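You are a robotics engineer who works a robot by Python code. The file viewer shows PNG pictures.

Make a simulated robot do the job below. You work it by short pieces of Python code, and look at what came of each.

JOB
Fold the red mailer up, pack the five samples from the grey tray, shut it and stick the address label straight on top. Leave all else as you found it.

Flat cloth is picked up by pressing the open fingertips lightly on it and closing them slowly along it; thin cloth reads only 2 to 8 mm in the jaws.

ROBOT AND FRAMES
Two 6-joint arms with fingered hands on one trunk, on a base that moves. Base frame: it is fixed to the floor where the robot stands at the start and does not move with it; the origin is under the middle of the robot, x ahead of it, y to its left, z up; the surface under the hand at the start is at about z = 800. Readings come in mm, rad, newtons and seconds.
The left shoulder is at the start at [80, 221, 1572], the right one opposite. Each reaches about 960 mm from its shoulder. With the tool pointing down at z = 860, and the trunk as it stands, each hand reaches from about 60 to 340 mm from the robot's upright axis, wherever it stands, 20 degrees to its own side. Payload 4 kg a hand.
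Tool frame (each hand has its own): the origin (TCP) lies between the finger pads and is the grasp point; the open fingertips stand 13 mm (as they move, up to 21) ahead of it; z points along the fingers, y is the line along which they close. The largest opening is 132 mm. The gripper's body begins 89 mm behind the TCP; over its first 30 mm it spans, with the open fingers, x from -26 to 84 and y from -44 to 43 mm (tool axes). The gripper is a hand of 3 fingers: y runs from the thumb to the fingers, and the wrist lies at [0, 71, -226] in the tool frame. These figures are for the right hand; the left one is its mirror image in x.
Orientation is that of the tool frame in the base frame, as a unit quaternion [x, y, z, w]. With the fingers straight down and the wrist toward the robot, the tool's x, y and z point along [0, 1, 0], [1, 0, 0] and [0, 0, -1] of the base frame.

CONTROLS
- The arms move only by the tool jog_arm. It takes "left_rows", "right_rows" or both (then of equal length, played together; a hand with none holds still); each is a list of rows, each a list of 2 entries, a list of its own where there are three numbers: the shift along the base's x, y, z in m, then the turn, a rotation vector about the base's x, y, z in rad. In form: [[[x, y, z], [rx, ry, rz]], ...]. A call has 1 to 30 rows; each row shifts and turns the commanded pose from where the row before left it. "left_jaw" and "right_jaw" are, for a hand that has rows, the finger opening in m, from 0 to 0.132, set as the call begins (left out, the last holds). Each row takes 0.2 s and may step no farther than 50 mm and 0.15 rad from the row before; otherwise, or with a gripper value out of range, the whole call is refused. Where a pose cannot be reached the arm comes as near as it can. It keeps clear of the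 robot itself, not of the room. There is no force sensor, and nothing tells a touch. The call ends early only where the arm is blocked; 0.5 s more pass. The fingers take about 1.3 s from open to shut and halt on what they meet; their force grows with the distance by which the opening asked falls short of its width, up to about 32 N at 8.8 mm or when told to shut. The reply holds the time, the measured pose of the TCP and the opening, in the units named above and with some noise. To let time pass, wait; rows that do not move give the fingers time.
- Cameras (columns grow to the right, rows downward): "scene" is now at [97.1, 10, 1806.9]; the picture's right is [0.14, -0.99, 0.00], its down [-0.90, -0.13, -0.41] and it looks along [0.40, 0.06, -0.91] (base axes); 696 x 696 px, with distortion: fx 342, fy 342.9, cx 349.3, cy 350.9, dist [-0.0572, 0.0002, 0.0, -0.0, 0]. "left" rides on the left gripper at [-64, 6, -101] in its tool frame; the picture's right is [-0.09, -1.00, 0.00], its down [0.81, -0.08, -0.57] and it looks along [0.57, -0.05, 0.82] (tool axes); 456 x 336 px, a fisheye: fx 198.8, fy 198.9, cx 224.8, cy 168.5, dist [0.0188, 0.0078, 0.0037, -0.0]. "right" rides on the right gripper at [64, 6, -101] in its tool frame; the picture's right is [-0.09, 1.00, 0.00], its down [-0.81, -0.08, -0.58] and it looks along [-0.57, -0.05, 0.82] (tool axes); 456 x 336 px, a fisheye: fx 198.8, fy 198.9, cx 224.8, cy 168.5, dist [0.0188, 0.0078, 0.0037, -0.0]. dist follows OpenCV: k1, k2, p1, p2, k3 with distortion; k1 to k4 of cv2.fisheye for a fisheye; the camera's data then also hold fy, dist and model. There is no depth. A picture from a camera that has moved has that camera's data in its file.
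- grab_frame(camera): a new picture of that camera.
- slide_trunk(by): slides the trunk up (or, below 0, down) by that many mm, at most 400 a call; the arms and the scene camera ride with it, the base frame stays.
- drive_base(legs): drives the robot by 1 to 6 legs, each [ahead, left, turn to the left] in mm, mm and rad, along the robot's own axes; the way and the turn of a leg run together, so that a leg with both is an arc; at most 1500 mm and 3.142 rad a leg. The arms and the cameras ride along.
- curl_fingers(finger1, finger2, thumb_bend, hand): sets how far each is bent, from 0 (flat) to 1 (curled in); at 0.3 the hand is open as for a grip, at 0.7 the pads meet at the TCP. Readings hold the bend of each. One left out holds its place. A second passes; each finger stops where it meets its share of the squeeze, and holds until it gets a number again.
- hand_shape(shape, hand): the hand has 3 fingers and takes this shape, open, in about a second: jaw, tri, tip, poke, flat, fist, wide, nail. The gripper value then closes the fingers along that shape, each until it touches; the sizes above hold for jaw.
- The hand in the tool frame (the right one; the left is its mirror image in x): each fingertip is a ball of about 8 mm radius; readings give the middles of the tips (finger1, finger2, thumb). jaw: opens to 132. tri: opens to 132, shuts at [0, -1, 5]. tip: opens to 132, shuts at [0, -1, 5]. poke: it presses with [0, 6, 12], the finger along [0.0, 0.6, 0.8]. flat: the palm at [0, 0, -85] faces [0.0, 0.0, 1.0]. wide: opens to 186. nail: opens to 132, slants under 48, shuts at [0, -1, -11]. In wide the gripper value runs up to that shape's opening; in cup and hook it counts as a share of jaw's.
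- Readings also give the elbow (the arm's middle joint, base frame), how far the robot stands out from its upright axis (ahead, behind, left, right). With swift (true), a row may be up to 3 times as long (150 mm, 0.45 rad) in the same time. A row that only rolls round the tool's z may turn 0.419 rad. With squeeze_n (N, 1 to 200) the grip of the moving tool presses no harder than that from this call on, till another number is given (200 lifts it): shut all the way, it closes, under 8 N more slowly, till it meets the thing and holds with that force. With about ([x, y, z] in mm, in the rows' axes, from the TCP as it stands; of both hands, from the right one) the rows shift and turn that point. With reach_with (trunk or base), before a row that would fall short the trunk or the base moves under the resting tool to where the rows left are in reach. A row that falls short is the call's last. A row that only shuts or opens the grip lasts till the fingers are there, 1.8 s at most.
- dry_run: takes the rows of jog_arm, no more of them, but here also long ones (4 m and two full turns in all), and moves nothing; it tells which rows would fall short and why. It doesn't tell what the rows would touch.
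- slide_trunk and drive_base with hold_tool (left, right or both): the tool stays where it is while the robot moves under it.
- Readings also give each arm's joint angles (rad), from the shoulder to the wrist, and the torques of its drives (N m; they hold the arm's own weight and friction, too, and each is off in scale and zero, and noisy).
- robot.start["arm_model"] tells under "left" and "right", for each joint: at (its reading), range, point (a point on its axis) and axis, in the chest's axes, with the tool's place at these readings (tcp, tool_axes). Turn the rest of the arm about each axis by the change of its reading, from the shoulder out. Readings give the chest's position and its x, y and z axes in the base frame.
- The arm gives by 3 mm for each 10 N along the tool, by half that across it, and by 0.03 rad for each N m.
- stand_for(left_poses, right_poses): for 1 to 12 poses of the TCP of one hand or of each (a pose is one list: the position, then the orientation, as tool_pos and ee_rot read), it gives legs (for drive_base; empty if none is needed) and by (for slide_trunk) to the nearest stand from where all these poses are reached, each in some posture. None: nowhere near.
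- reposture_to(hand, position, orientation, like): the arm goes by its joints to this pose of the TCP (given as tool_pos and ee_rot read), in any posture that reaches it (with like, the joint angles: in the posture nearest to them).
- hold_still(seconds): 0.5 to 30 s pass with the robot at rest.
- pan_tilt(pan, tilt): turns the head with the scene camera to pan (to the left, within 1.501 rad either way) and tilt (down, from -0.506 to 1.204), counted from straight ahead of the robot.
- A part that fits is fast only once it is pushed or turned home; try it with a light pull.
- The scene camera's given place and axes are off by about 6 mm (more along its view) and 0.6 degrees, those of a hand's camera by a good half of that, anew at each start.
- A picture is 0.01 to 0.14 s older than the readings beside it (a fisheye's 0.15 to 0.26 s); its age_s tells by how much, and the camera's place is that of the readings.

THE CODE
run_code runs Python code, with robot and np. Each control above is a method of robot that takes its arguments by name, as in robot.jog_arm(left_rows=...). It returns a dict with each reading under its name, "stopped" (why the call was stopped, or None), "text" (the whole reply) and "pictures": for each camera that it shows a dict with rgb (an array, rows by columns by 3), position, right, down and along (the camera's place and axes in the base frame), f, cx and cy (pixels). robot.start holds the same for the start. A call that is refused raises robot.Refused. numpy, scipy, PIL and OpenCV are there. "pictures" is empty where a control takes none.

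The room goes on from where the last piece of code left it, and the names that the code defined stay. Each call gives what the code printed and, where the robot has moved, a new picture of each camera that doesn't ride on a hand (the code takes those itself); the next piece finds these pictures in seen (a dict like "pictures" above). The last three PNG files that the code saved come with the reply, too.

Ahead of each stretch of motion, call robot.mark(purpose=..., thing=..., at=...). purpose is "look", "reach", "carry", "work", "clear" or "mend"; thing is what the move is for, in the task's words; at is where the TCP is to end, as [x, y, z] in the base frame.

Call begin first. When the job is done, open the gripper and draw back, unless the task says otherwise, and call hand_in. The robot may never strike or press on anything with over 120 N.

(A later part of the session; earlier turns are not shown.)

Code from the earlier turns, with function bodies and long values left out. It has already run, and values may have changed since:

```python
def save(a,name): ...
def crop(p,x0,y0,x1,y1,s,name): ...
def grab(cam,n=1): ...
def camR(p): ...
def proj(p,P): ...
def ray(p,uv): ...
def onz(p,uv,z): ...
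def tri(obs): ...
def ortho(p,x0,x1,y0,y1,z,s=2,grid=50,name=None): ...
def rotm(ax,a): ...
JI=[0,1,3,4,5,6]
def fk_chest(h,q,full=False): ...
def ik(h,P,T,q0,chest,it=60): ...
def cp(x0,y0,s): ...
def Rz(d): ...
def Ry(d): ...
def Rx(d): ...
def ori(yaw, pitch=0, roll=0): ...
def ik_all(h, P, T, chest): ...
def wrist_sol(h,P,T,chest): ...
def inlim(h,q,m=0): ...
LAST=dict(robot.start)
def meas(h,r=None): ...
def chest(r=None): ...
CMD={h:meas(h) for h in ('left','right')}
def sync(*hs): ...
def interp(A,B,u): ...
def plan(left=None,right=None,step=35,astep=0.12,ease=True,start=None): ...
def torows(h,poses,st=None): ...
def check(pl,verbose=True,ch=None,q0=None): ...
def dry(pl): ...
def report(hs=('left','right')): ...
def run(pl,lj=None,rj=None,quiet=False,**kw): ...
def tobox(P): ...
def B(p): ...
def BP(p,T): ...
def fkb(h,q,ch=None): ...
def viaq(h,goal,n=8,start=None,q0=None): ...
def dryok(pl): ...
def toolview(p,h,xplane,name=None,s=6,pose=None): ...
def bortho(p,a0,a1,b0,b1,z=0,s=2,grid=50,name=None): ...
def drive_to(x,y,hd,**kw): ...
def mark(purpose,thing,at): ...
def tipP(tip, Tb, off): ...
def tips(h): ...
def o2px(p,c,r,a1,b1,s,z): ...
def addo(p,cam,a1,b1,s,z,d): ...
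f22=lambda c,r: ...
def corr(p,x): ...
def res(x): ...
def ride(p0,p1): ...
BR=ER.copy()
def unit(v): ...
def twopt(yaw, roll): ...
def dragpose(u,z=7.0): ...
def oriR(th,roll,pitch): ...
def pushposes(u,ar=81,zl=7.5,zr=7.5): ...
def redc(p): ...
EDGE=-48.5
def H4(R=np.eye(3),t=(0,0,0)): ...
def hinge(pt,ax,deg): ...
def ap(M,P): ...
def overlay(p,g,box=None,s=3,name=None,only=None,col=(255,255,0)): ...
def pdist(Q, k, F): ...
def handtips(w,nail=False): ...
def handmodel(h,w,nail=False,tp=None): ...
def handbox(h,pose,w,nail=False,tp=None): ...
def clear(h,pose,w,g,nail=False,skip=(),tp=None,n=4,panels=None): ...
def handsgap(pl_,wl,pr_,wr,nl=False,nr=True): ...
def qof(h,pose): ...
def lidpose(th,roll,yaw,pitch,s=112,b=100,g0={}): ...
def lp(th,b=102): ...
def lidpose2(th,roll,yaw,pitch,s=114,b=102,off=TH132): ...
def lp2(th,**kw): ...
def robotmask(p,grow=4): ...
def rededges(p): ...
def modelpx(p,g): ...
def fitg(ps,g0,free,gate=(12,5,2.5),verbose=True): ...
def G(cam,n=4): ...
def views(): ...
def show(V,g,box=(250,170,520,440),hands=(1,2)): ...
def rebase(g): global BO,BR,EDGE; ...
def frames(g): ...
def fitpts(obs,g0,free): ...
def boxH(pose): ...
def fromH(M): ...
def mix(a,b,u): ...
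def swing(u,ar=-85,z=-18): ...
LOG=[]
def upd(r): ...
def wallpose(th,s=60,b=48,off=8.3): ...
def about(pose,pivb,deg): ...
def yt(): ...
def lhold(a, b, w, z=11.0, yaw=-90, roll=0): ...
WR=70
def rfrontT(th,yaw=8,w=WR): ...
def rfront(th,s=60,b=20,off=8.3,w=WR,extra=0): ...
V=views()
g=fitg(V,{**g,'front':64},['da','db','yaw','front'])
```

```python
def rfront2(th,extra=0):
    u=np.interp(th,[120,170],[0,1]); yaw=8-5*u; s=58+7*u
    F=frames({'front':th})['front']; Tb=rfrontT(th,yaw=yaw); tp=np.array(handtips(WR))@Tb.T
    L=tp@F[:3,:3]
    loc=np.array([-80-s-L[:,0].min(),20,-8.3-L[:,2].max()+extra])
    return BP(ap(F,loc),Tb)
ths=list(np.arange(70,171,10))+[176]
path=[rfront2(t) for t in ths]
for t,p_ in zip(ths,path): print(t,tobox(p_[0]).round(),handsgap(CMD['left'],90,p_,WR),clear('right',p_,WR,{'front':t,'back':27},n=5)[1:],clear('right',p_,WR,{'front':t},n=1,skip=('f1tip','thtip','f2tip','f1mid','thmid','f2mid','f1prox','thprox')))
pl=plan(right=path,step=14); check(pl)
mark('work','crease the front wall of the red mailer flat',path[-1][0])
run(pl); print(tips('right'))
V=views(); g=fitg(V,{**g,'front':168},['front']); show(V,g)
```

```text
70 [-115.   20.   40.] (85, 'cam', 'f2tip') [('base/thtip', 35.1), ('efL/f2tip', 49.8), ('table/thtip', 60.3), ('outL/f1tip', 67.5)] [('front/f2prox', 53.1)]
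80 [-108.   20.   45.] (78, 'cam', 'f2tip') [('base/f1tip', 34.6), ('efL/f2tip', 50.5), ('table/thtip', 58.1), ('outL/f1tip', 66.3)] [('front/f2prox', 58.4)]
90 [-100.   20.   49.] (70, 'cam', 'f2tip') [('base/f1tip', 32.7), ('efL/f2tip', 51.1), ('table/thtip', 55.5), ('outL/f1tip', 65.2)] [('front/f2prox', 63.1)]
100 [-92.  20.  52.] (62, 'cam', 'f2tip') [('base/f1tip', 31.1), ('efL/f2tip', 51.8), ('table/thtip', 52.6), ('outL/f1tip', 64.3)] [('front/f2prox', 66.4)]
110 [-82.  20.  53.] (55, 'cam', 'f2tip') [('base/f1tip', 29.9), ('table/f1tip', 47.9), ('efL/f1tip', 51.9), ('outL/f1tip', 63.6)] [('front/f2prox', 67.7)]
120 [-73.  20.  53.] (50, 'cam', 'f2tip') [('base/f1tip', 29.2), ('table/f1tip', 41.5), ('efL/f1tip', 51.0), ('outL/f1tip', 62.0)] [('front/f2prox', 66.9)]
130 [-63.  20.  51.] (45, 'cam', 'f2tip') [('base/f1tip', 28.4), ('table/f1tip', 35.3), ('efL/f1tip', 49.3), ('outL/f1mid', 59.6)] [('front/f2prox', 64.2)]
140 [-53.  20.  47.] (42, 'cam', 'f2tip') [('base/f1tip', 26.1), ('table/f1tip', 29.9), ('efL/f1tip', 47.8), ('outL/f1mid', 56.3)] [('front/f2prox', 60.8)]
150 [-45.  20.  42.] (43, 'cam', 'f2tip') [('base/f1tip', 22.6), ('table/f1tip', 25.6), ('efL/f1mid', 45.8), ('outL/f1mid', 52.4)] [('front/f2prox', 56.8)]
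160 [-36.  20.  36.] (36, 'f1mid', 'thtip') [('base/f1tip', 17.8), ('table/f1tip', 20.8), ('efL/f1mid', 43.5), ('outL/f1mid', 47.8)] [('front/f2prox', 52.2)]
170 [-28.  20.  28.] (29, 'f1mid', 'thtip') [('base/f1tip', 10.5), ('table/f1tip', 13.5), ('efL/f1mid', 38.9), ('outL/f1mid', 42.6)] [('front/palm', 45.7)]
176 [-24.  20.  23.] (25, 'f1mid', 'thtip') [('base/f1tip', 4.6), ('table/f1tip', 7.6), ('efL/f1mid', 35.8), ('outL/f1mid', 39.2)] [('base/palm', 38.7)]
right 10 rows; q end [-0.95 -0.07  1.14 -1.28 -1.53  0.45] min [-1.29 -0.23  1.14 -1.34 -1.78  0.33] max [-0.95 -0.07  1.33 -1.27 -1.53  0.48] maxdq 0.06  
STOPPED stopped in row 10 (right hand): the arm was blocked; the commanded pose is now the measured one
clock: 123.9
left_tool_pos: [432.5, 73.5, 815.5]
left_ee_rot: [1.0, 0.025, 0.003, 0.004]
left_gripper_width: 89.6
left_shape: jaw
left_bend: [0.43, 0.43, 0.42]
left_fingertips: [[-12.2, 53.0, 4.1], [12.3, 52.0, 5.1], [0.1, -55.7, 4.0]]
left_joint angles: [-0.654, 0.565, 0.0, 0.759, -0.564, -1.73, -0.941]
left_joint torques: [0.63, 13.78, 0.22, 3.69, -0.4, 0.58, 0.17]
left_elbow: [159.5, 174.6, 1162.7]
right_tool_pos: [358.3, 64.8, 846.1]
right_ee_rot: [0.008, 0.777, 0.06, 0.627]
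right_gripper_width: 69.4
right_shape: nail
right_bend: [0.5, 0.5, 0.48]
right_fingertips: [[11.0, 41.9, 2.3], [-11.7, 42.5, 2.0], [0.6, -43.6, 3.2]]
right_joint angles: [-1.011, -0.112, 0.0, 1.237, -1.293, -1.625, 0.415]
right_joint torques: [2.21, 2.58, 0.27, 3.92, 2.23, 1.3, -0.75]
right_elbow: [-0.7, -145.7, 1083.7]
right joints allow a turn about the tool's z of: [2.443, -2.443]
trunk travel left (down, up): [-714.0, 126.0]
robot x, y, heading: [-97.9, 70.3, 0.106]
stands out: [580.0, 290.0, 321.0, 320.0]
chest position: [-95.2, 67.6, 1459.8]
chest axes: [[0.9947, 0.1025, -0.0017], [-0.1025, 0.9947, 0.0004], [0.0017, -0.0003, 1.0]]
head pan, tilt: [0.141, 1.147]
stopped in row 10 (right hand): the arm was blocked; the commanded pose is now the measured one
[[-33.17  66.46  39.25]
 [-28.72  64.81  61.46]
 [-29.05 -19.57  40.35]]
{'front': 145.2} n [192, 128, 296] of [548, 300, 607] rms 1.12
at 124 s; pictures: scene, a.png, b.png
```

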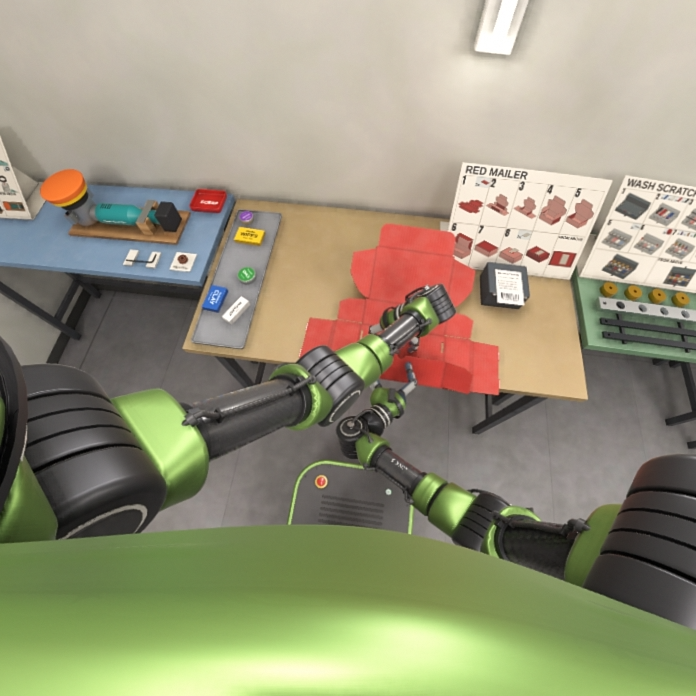

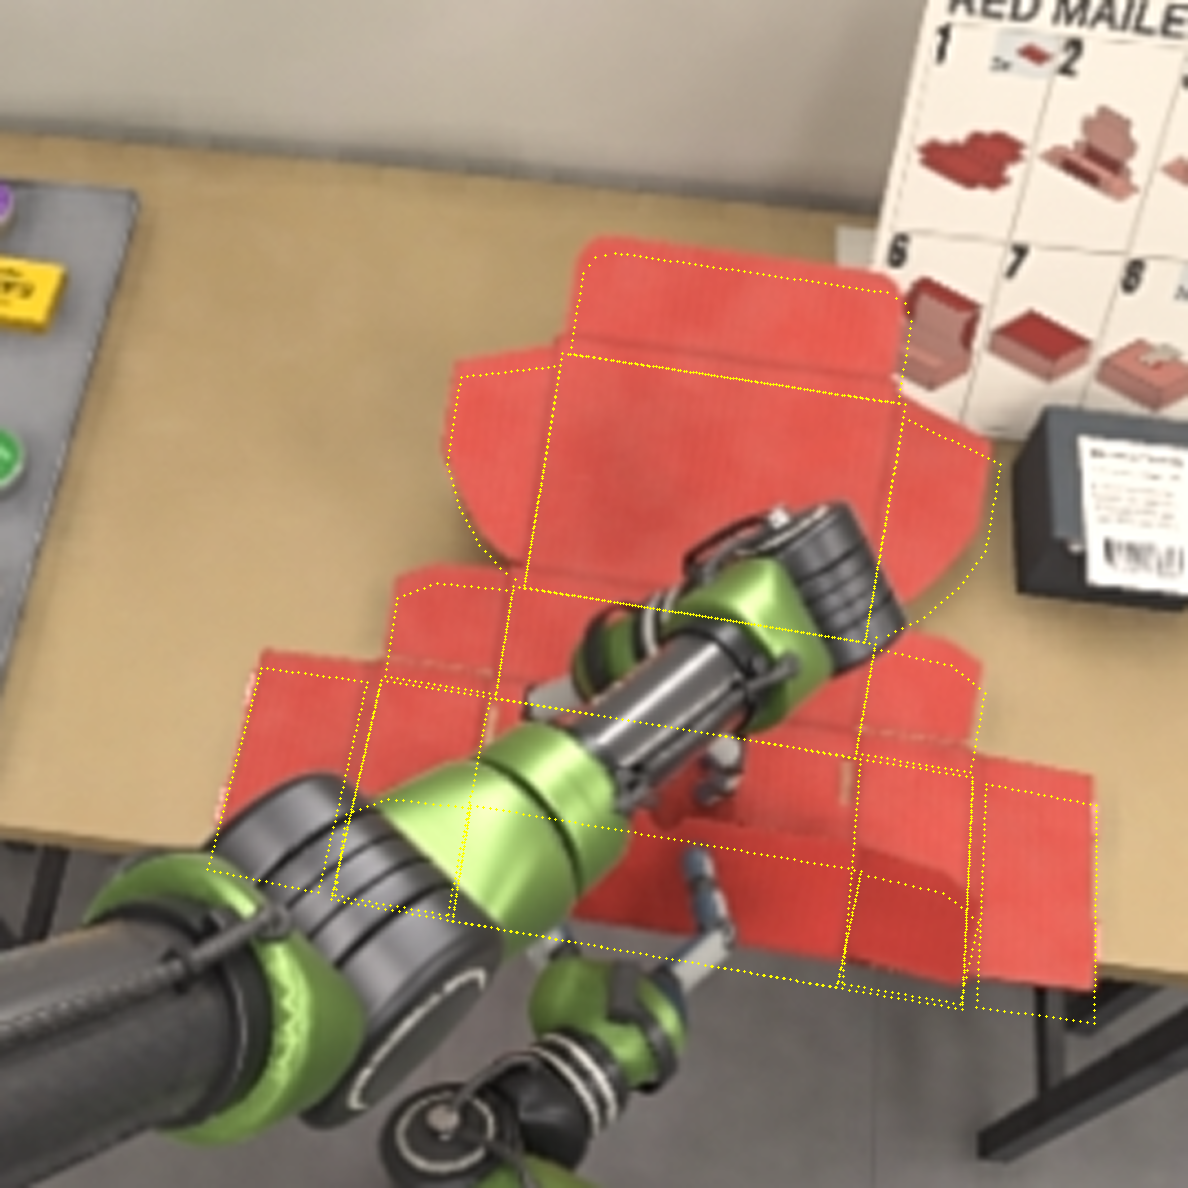

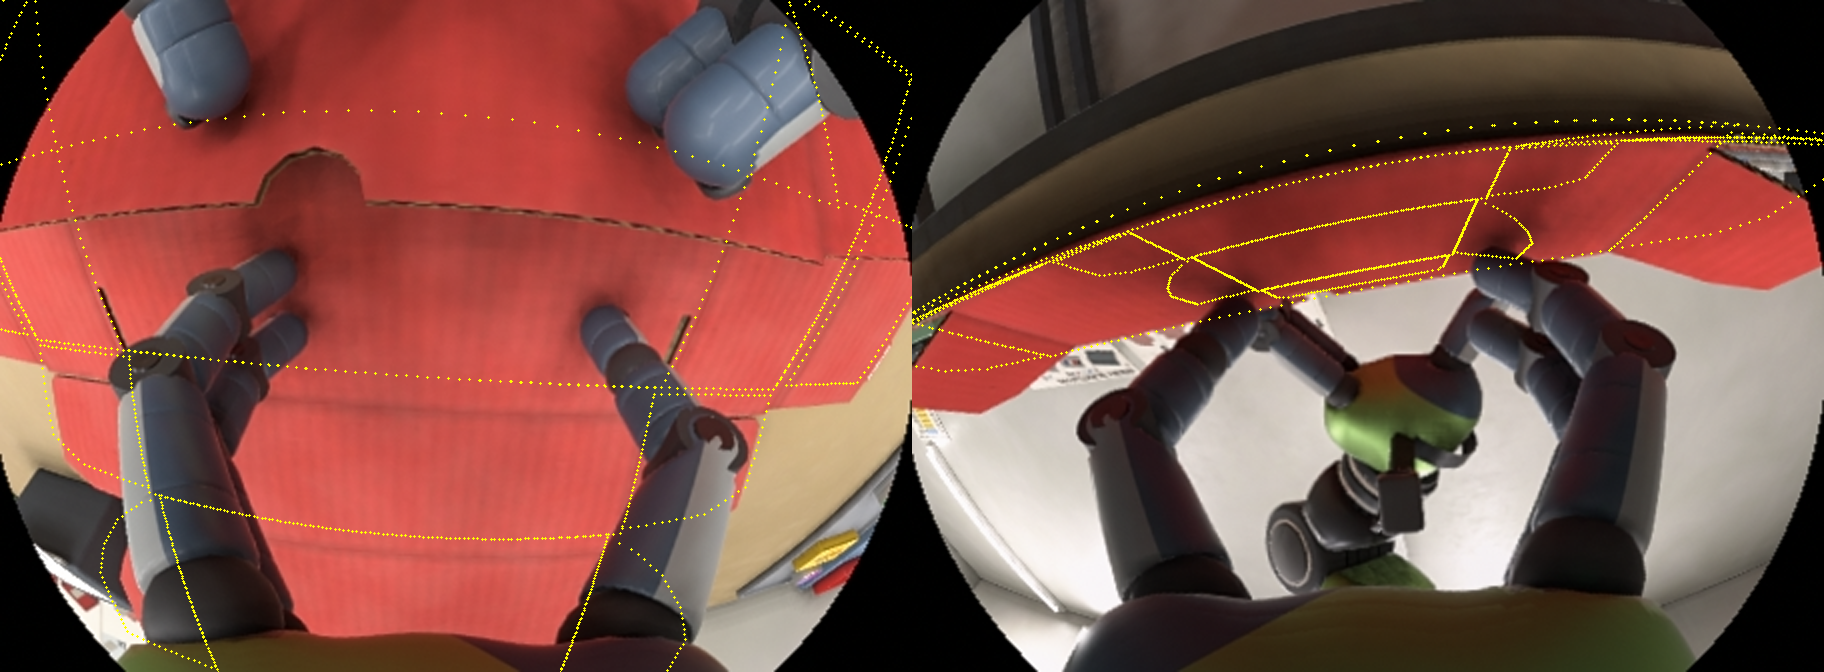

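```python
sync()
g2=fitg(V[:1],{**g,'da':13,'yaw':1.5,'front':138},['da','db','yaw'])
g2=fitg(V,g2,['da','db','yaw','front','back']); show(V,g2)
print(clear('right',meas('right'),WR,g2,n=4,tp=np.array(LAST['right_fingertips'])), tips('left'))
for l in LOG[-6:]: print(l['clock'],l['right_tool_pos'],l['right_joint torques'],l['left_tool_pos'],l['left_joint torques'])
```

```text
{'da': 15.7, 'db': -0.2, 'yaw': 1.3} n [435] of [548] rms 0.48
{'da': 16.1, 'db': -0.2, 'yaw': 1.2, 'front': 131.6, 'back': 28.4} n [437, 174, 437] of [548, 300, 607] rms 0.82
[('front/thtip', -9.5), ('base/f1tip', 28.2), ('table/f1tip', 31.2), ('efL/f1mid', 36.9)] [[ 29.74 -24.46  11.76]
 [ 54.25 -23.49  10.9 ]
 [ 42.11  84.23  11.05]]
114.3 [255.3, 57.8, 811.6] [1.52, 4.3, 0.45, 6.27, -0.98, -0.67, 0.23] [425.9, 74.1, 816.2] [0.09, 8.65, 0.88, 1.69, 0.33, 1.11, 0.24]
116.5 [299.3, 58.4, 856.3] [1.77, 5.59, 0.04, 8.04, -1.78, -0.32, 0.41] [428.4, 73.7, 816.1] [-0.01, 8.53, 1.22, 0.14, 0.36, 0.88, -0.08]
118.0 [333.7, 58.2, 853.8] [2.08, 5.76, 0.54, 7.45, -0.79, -0.01, 0.12] [427.5, 73.8, 815.8] [1.02, 8.92, 0.68, 0.18, 0.15, 0.56, -0.09]
120.2 [286.5, 57.1, 851.0] [0.47, 3.77, 0.65, 7.44, -0.97, -0.54, 0.23] [427.5, 73.8, 815.9] [0.66, 7.83, 0.7, 1.01, 0.17, 0.6, 0.06]
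121.3 [270.1, 59.3, 837.3] [0.1, 3.4, 0.03, 7.26, -0.81, -0.67, 0.23] [427.6, 73.9, 815.9] [0.89, 7.9, 1.95, 0.29, 0.02, 0.75, 0.06]
123.9 [358.3, 64.8, 846.1] [2.21, 2.58, 0.27, 3.92, 2.23, 1.3, -0.75] [432.5, 73.5, 815.5] [0.63, 13.78, 0.22, 3.69, -0.4, 0.58, 0.17]
at 124 s; pictures: a.png, b.png
```

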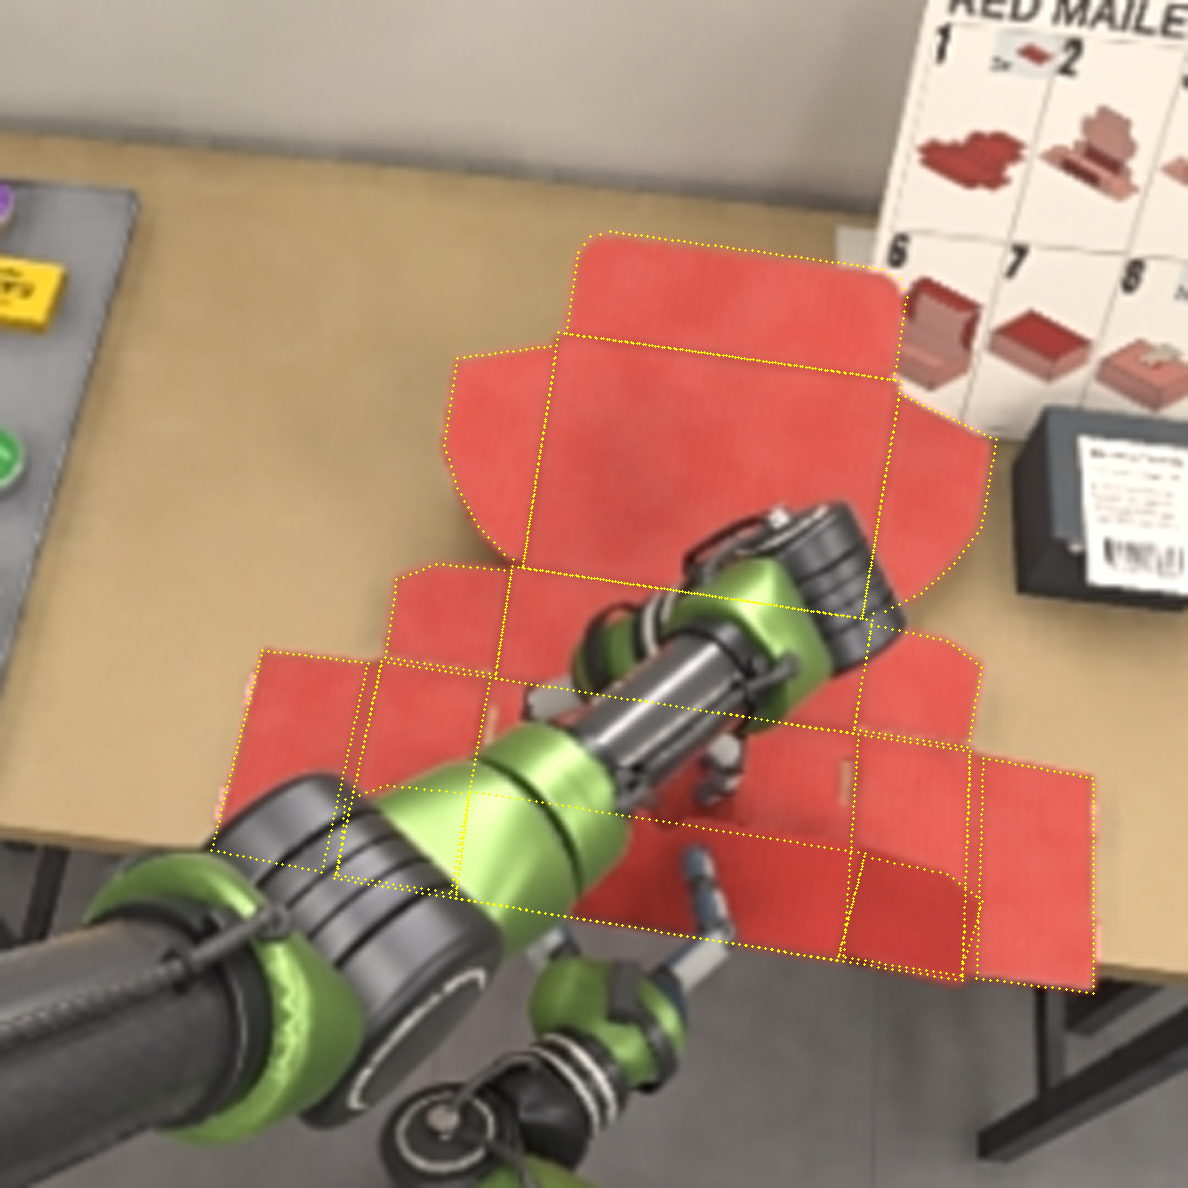

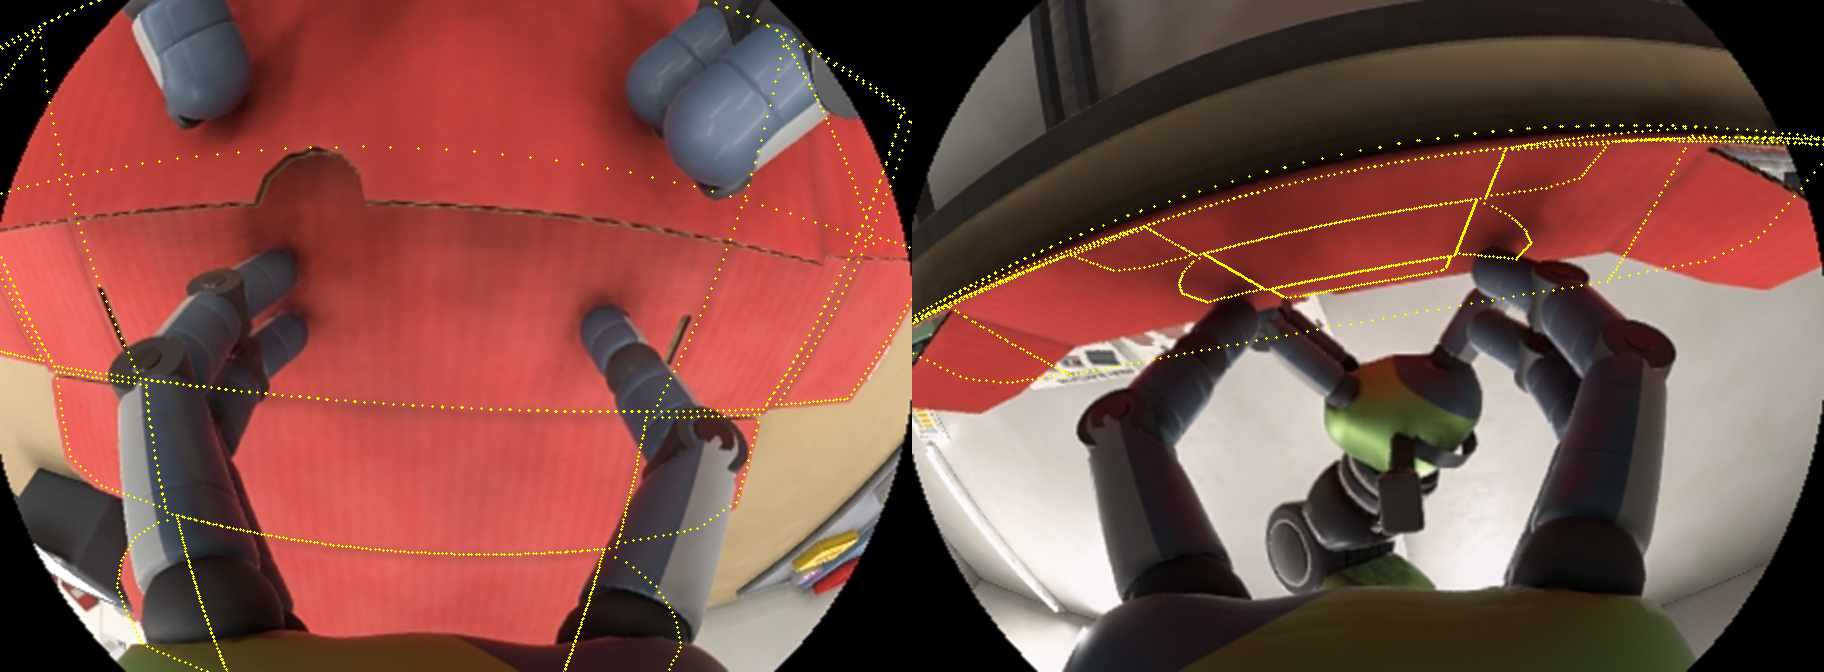

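```python
g3=fitpts([(V[1],'front',(-155,121),(411,131)),(V[1],'front',(-155,-121),(36,111)),(V[2],'front',(-155,121),((1607-912)/2,126.5)),(V[2],'efL',(-136,197),((1830-912)/2,133))][:3],{**g2,'front':145},['front'])
g3=fitg(V,g3,['da','db','yaw','front','back'],gate=(3,2)); show(V,g3)
print(clear('right',meas('right'),WR,g3,n=4,tp=np.array(LAST['right_fingertips'])))
crop(V[2],0,60,456,220,4,'c.png')
```

```text
{'front': 144.1} [ 0.5 18.5  2.8]
{'da': 16.7, 'db': -0.1, 'yaw': 1.1, 'front': 141.7, 'back': 26.6} n [433, 141, 444] of [548, 300, 607] rms 0.69
[('front/thtip', -0.0), ('base/f1tip', 28.2), ('table/f1tip', 31.2), ('efL/f1mid', 40.8)]
at 124 s; pictures: a.png, b.png, c.png
```

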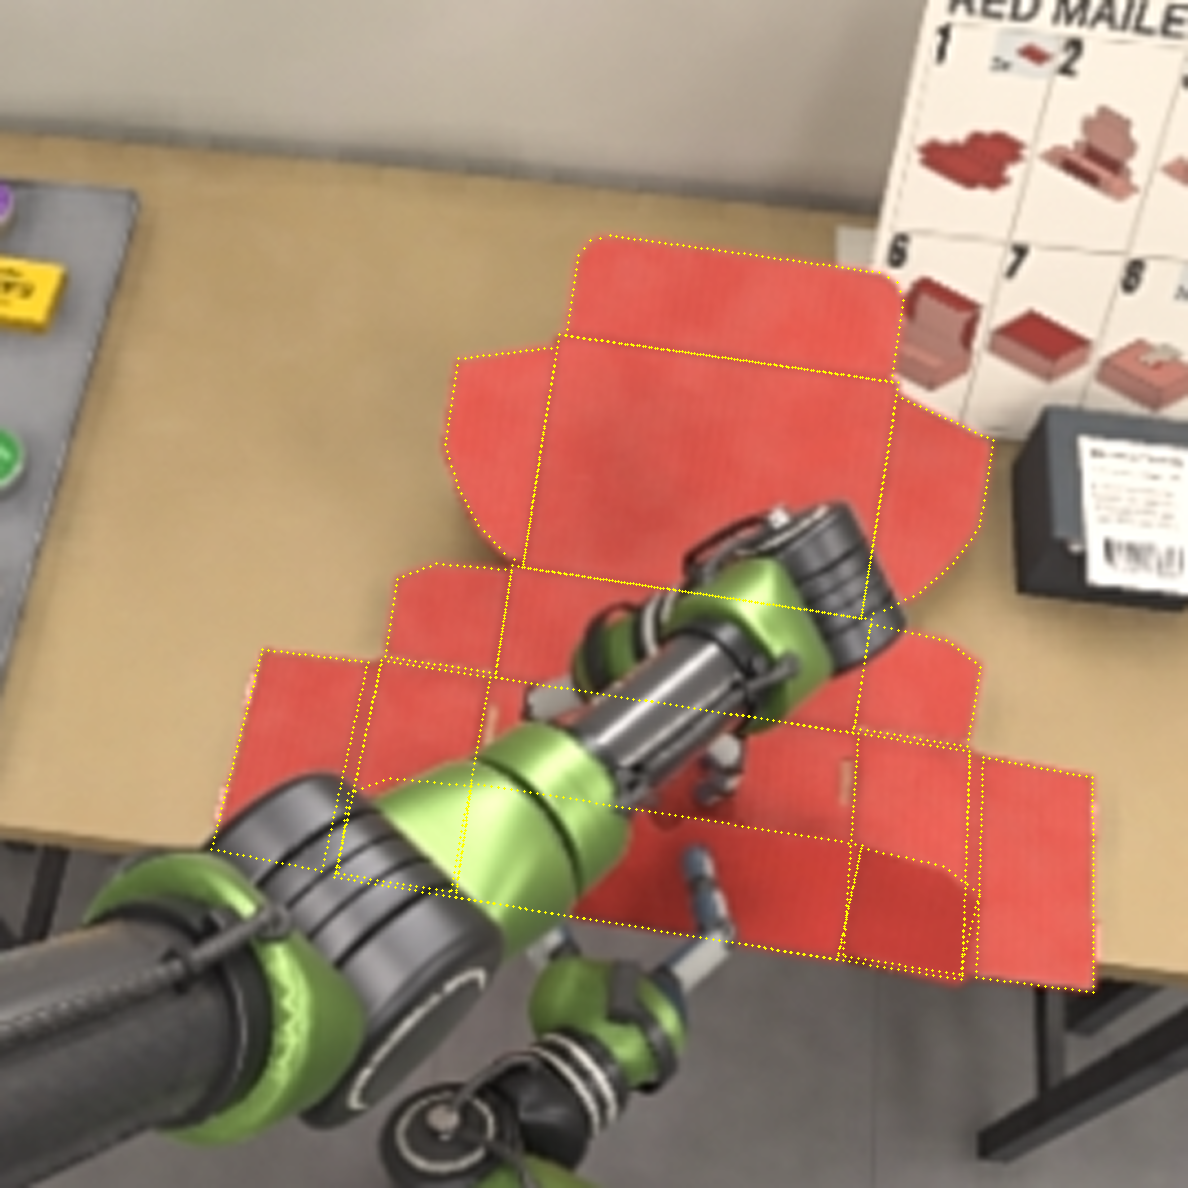

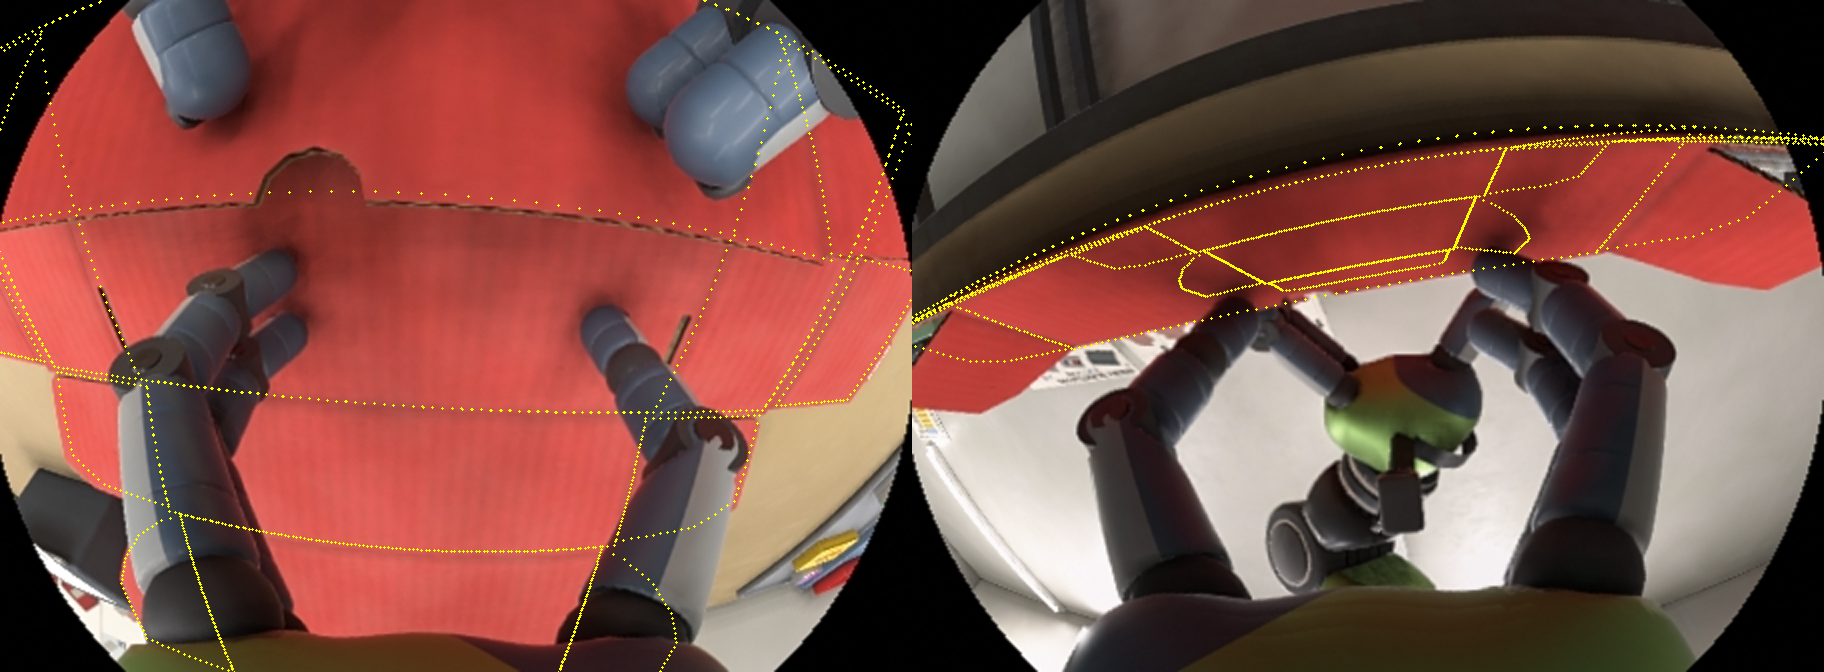

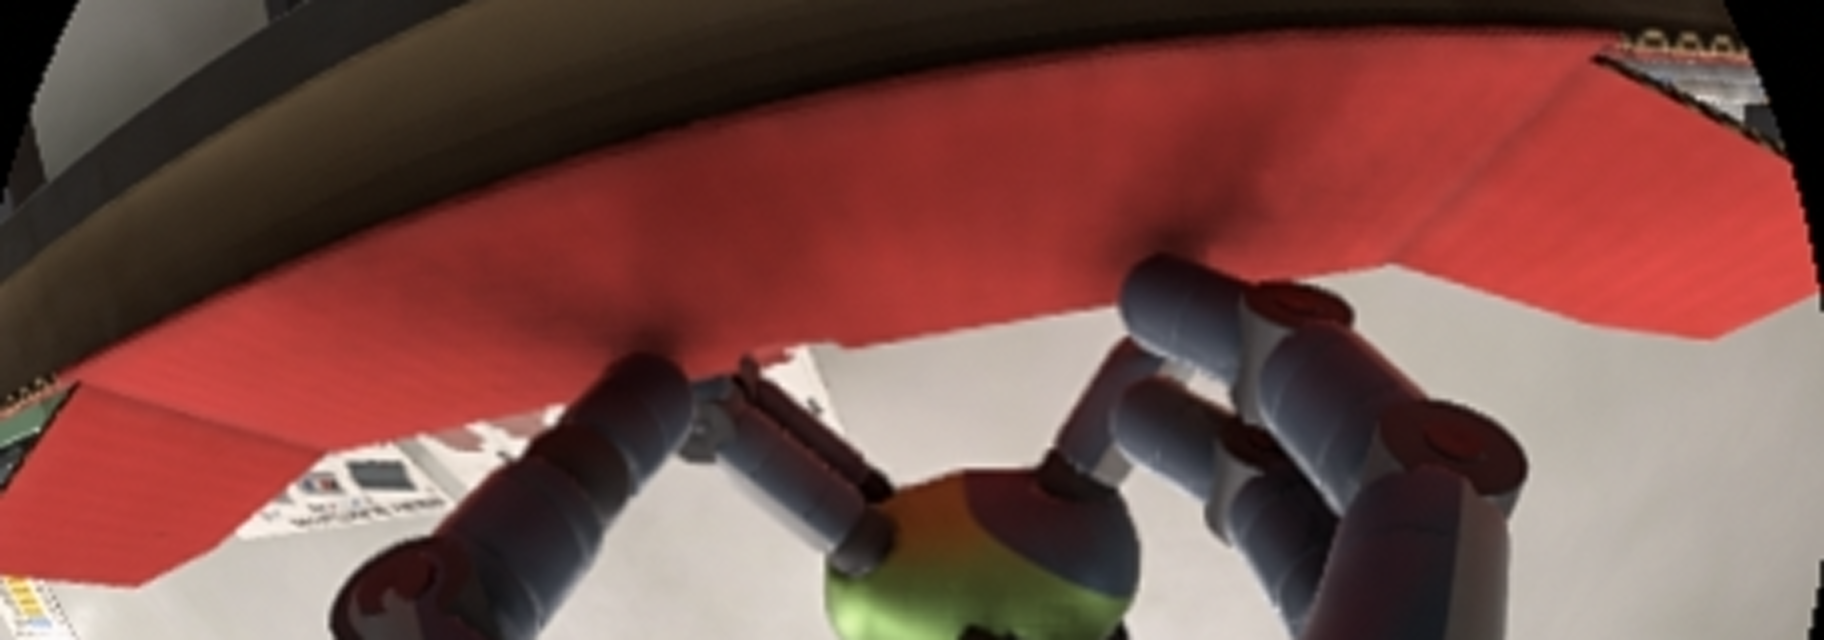

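```python
g=dict(g3); g['efL']=g['efR']=-15; rebase(g); print(EDGE,yt())
g=fitg(V[:1],g,['dustL','dustR'],gate=(4,2))
RP=CMD['right']; RW=70
for th in (27,35,50,65,78):
    P_=lp(th); gg={**g,'back':th}; q=qof('left',P_)
    print(th,tobox(P_[0]).round(),clear('left',P_,45,gg,n=4),handsgap(P_,45,RP,RW),q[JI])
for th in (78,86,95,105,115,125,135,143):
    P_=lp2(th); gg={**g,'back':th}; q=qof('left',P_)
    print(th,tobox(P_[0]).round(),clear('left',P_,132,gg,n=4),handsgap(P_,132,RP,RW),clear('right',RP,RW,gg,n=1,panels=['lid','tuck','dustL','dustR','back'])[0],q[JI])
```

```text
-64.68954680222343 -1.908574021321624
{'dustL': 14.8, 'dustR': 0.1} n [432] of [548] rms 0.39
27 [177.  99.  74.] [('lid/thtip', 0.1), ('dustL/thtip', 2.1), ('ebL/thprox', 5.8), ('table/thmid', 14.2)] (133, 'cam', 'f2tip') [-0.02  0.51  0.63  0.84 -0.85 -1.78]
35 [166. 101.  87.] [('lid/thtip', 0.1), ('dustL/thtip', 2.8), ('ebL/thprox', 10.1), ('back/thmid', 21.3)] (138, 'cam', 'f2tip') [ 0.01  0.51  0.61  1.01 -0.85 -2.07]
50 [142. 104. 107.] [('lid/thtip', 0.0), ('dustL/thtip', 3.8), ('ebL/thprox', 19.4), ('back/thmid', 24.4)] (147, 'cam', 'f2tip') [ 0.05  0.51  0.59  1.19 -0.93 -2.44]
65 [116. 106. 123.] [('lid/thtip', -0.0), ('dustL/thtip', 4.1), ('ebL/thprox', 24.4), ('back/thmid', 24.7)] (138, 'f1tip', 'f2tip') [ 0.06  0.43  0.76  1.21 -1.01 -2.54]
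78 [ 90. 106. 131.] [('lid/thtip', -0.1), ('dustL/thtip', 4.0), ('back/thmid', 24.1), ('ebL/thprox', 25.5)] (120, 'f1tip', 'f2tip') [ 0.07  0.33  0.92  1.22 -1.05 -2.59]
78 [ 63. 109. 166.] [('dustL/thprox', -4.2), ('lid/thtip', -1.5), ('back/thtip', 29.5), ('ebL/thmid', 32.9)] (147, 'cam', 'f2mid') ('table/f1tip', 29.9) [ 0.09  0.25  1.17  1.1  -1.2  -2.41]
86 [ 63. 121. 178.] [('lid/thtip', -0.2), ('dustL/thtip', 1.8), ('back/thtip', 29.7), ('ebL/thtip', 34.6)] (137, 'thtip', 'f2tip') ('table/f1tip', 29.9) [ 0.09  0.51  0.81  1.04 -1.48 -2.47]
95 [ 60. 124. 185.] [('lid/thtip', -0.1), ('dustL/thtip', 2.9), ('tuck/f2tip', 17.3), ('back/thtip', 29.9)] (122, 'thtip', 'f2tip') ('table/f1tip', 29.9) [ 0.08  0.66  0.53  0.99 -1.57 -2.45]
105 [ 53. 120. 187.] [('lid/thtip', -0.0), ('dustL/thtip', 3.1), ('tuck/f1tip', 20.9), ('back/thtip', 29.8)] (104, 'thtip', 'f2tip') ('table/f1tip', 29.9) [ 0.07  0.65  0.55  0.93 -1.65 -2.27]
115 [ 36.  99. 184.] [('lid/thtip', 0.0), ('dustL/thtip', 3.8), ('back/thtip', 30.1), ('ebL/thtip', 35.7)] (85, 'thtip', 'f2tip') ('table/f1tip', 29.9) [ 0.01  0.45  1.05  0.72 -1.75 -1.93]
125 [ 12.  84. 173.] [('lid/thtip', 0.1), ('dustL/thtip', 4.6), ('back/thtip', 30.1), ('ebL/thtip', 37.2)] (67, 'thtip', 'f2tip') ('table/f1tip', 29.9) [-0.06  0.3   1.37  0.55 -1.75 -1.78]
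135 [ -9.  76. 158.] [('lid/thtip', 0.1), ('dustL/thtip', 5.2), ('back/thtip', 30.1), ('ebL/thtip', 37.2)] (50, 'thtip', 'f2tip') ('table/f1tip', 29.9) [-0.11  0.19  1.55  0.44 -1.69 -1.72]
143 [-24.  72. 144.] [('lid/thtip', 0.1), ('dustL/thtip', 5.6), ('front/thtip', 24.4), ('back/thtip', 30.1)] (37, 'thtip', 'f2tip') ('lid/f2tip', 16.1) [-0.14  0.1   1.65  0.38 -1.62 -1.67]
at 124 s; pictures: none, as the robot has not moved
```

```python
def sh(pose,d): return (pose[0]+BR@np.array(d,float),pose[1])
E0=lp(25); 
w1=sh(CMD['left'],(0,0,30))
w2=(B((70,130,120)),BR@ori(-82,35))
w3=sh(E0,(-10,125,35)); w4=sh(E0,(0,105,2))
pl=plan(left=[w1,w2,w3,w4],step=45,astep=0.14)
check(pl)
for i,l in enumerate(pl['left']): print(i,tobox(l[0]).round(),handsgap(l,45,RP,RW),clear('left',l,45,g,n=2),clear('left',l,90,g,n=1))
for d in (105,80,60,40,20,0): print(d,clear('left',sh(E0,(0,d,0)),45,g,n=4))
print(dryok(pl))
```

```text
left 13 rows; q end [ 0.17  0.57  0.55  0.81 -0.97 -1.88] min [-0.65  0.31  0.55 -0.57 -1.82 -1.88] max [ 0.19  0.57  1.43  0.81 -0.97 -0.99] maxdq 0.24  
0 [26. 28. 38.] (42, 'f1mid', 'thtip') [('base/thtip', 21.8), ('front/f1mid', 23.5)] [('base/thtip', 21.6)]
1 [34. 47. 59.] (60, 'thtip', 'f2tip') [('front/f1tip', 34.9), ('base/thtip', 39.9)] [('front/f1tip', 35.7)]
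2 [44. 69. 75.] (66, 'f1tip', 'f2tip') [('base/thtip', 52.3), ('front/f1tip', 52.5)] [('base/thtip', 46.8)]
3 [53. 92. 92.] (77, 'f1tip', 'f2tip') [('base/thtip', 65.0), ('outL/thtip', 65.2)] [('outL/thtip', 56.6)]
4 [ 63. 114. 108.] (98, 'f1tip', 'f2tip') [('ebL/thtip', 77.5), ('outL/thtip', 78.0)] [('outL/thtip', 66.9)]
5 [ 75. 135. 119.] (120, 'f1tip', 'f2tip') [('ebL/thtip', 79.4), ('outL/thtip', 85.9)] [('ebL/thtip', 68.4)]
6 [ 92. 150. 117.] (140, 'f1tip', 'f2tip') [('ebL/thtip', 66.9), ('dustL/thtip', 76.5)] [('ebL/thtip', 53.7)]
7 [109. 166. 114.] (160, 'f1tip', 'f2tip') [('ebL/thtip', 54.7), ('dustL/thtip', 64.0)] [('ebL/thtip', 39.5)]
8 [126. 182. 112.] (181, 'f1tip', 'f2tip') [('ebL/thtip', 45.8), ('dustL/thtip', 54.1)] [('ebL/thtip', 29.3)]
9 [143. 198. 110.] (203, 'f1tip', 'f2tip') [('ebL/thtip', 45.7), ('dustL/thtip', 47.0)] [('ebL/thtip', 31.5)]
10 [160. 214. 107.] (223, 'cam', 'f2mid') [('dustL/thtip', 45.9), ('table/thmid', 52.4)] [('ebL/thtip', 44.6)]
11 [175. 214.  91.] (223, 'cam', 'f2tip') [('table/thmid', 32.2), ('dustL/thtip', 40.1)] [('table/thmid', 25.0)]
12 [180. 203.  73.] (214, 'cam', 'f2tip') [('table/thmid', 13.9), ('dustL/f2tip', 21.9)] [('table/thmid', 6.8)]
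105 [('table/thmid', 11.9), ('dustL/f2tip', 20.5), ('ebL/thtip', 45.0), ('inL/cam', 63.5)]
80 [('table/thmid', 11.9), ('dustL/f2tip', 15.2), ('ebL/thtip', 33.9), ('lid/f1tip', 57.2)]
60 [('table/thmid', 11.9), ('dustL/thtip', 14.9), ('ebL/thmid', 26.5), ('lid/thtip', 39.6)]
40 [('dustL/thtip', 9.8), ('table/thmid', 11.9), ('ebL/thprox', 17.9), ('lid/thtip', 20.8)]
20 [('dustL/thtip', 4.7), ('lid/thtip', 5.2), ('ebL/thprox', 8.7), ('table/thmid', 11.9)]
0 [('lid/thtip', 3.2), ('dustL/thtip', 4.7), ('ebL/thprox', 4.7), ('table/thmid', 11.9)]
True
at 124 s; pictures: scene
```

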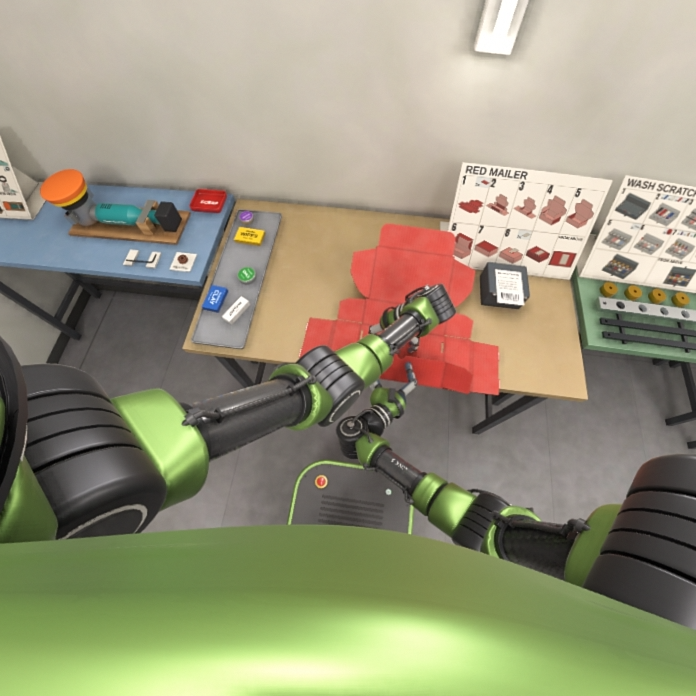

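```python
mark('reach','lid and back wall of the red mailer',E0[0])
pl=plan(left=[w1,w2,w3,w4],right=[sh(CMD['right'],(-0.5,0,-1.2))],step=45,astep=0.14)
run(pl,lj=45)
V=views(); g=fitg(V,g,['da','db','yaw','back','dustL'],gate=(6,3,2)); show(V,g)
for d in (60,40,20,0): print(d,clear('left',sh(E0,(0,d,0)),45,g,n=4))
```

```text
left box [179.7 204.4  68.8] err [-0.7  1.5 -4. ] rot [-0.   0.   0.2] w 43.9 tq [-0.04 16.61  6.04  0.16 -0.17 -0.02]
right box [-49.1  24.6  44.9] err [ 0.2 -0.1  0. ] rot [0.6 0.2 0.2] w 68.5 tq [ 1.7   3.73  5.57  0.61  0.44 -0.58]
{'da': -0.4, 'db': 0.1, 'yaw': 0.0, 'back': 27.4, 'dustL': 18.4} n [511, 340, 463] of [625, 433, 558] rms 0.60
60 [('table/thmid', 11.9), ('dustL/f2tip', 15.2), ('ebL/thmid', 27.4), ('lid/thtip', 40.0)]
40 [('table/thmid', 11.9), ('dustL/thtip', 12.9), ('ebL/thprox', 18.7), ('lid/thtip', 21.5)]
20 [('dustL/thtip', 6.6), ('lid/thtip', 6.8), ('ebL/thprox', 9.3), ('table/thmid', 11.9)]
0 [('ebL/thprox', 4.9), ('lid/thtip', 5.1), ('dustL/thtip', 6.4), ('table/thmid', 11.9)]
at 127 s; pictures: scene, a.png, b.png
```

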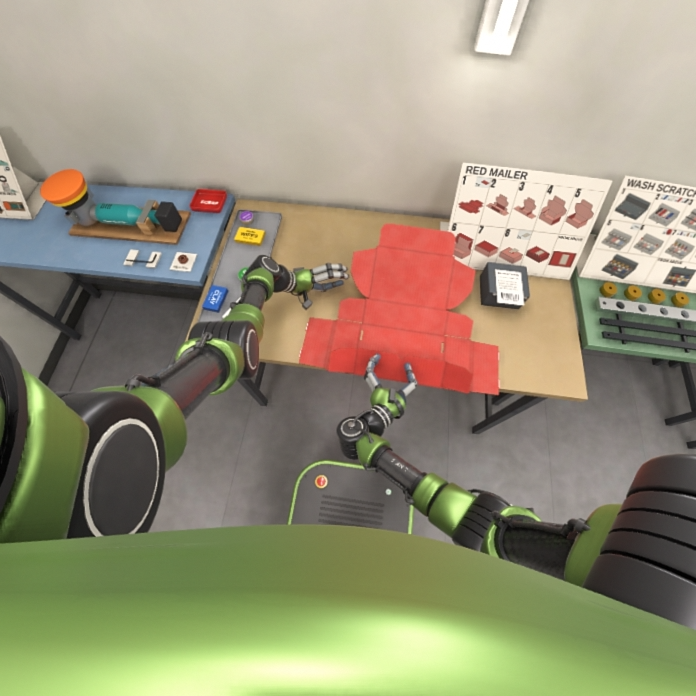

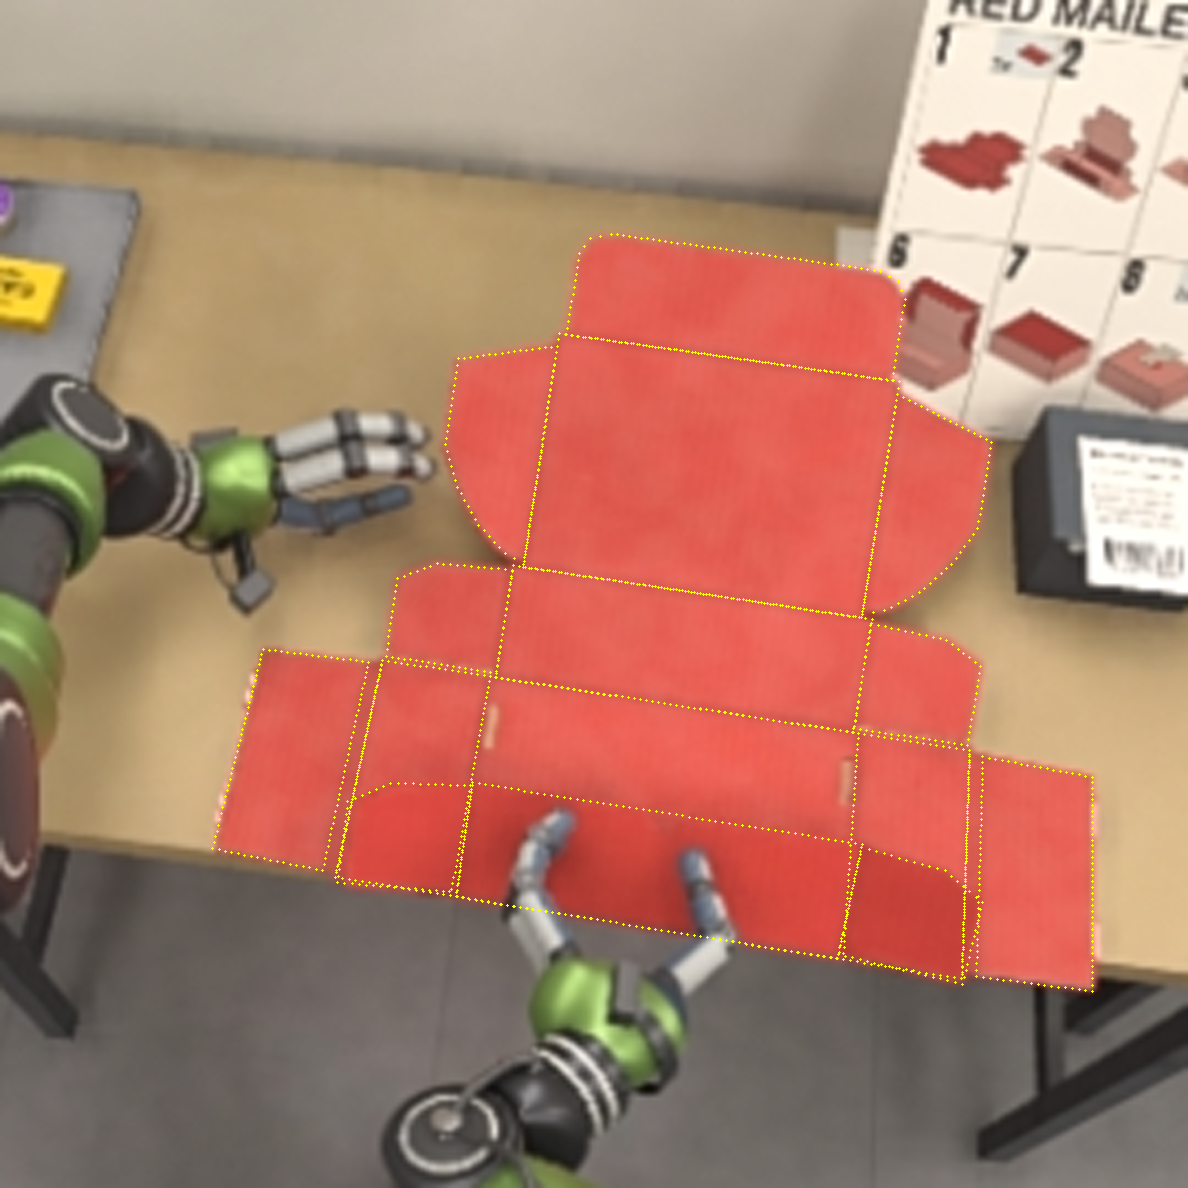

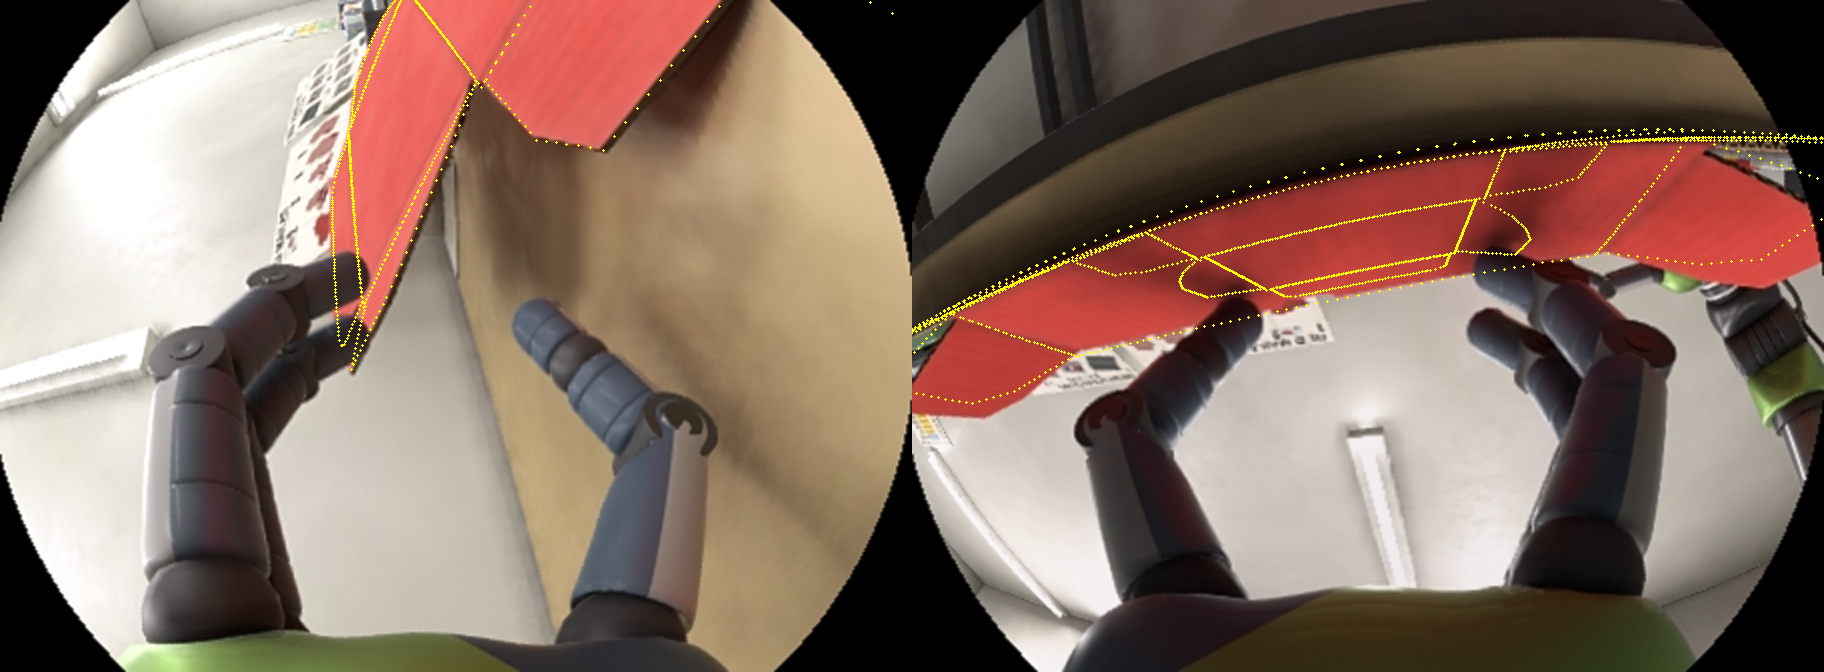

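```python
E0=sh(lp(26),(0,0,2))
run(plan(left=[E0],right=[sh(CMD['right'],(-0.5,0,-3))],step=30))
print(tips('left'),tips('right'))
```

```text
left box [175.8  97.7  71.2] err [-3.1 -0.5 -3.4] rot [0.1 0.  0.7] w 43.9 tq [-0.61 15.06  5.99  0.24 -0.06 -0.05]
right box [-50.6  25.3  42. ] err [-0.8  0.6  0.1] rot [ 0.4 -0.1  0. ] w 69.1 tq [ 1.05  3.4   3.44  1.71  0.93 -0.89]
[[162.73  81.37  97.  ]
 [185.03  90.19 102.96]
 [180.86 101.76  39.95]] [[-48.68  68.28  34.6 ]
 [-45.95  66.31  57.66]
 [-47.92 -17.58  36.71]]
at 130 s; pictures: scene
```

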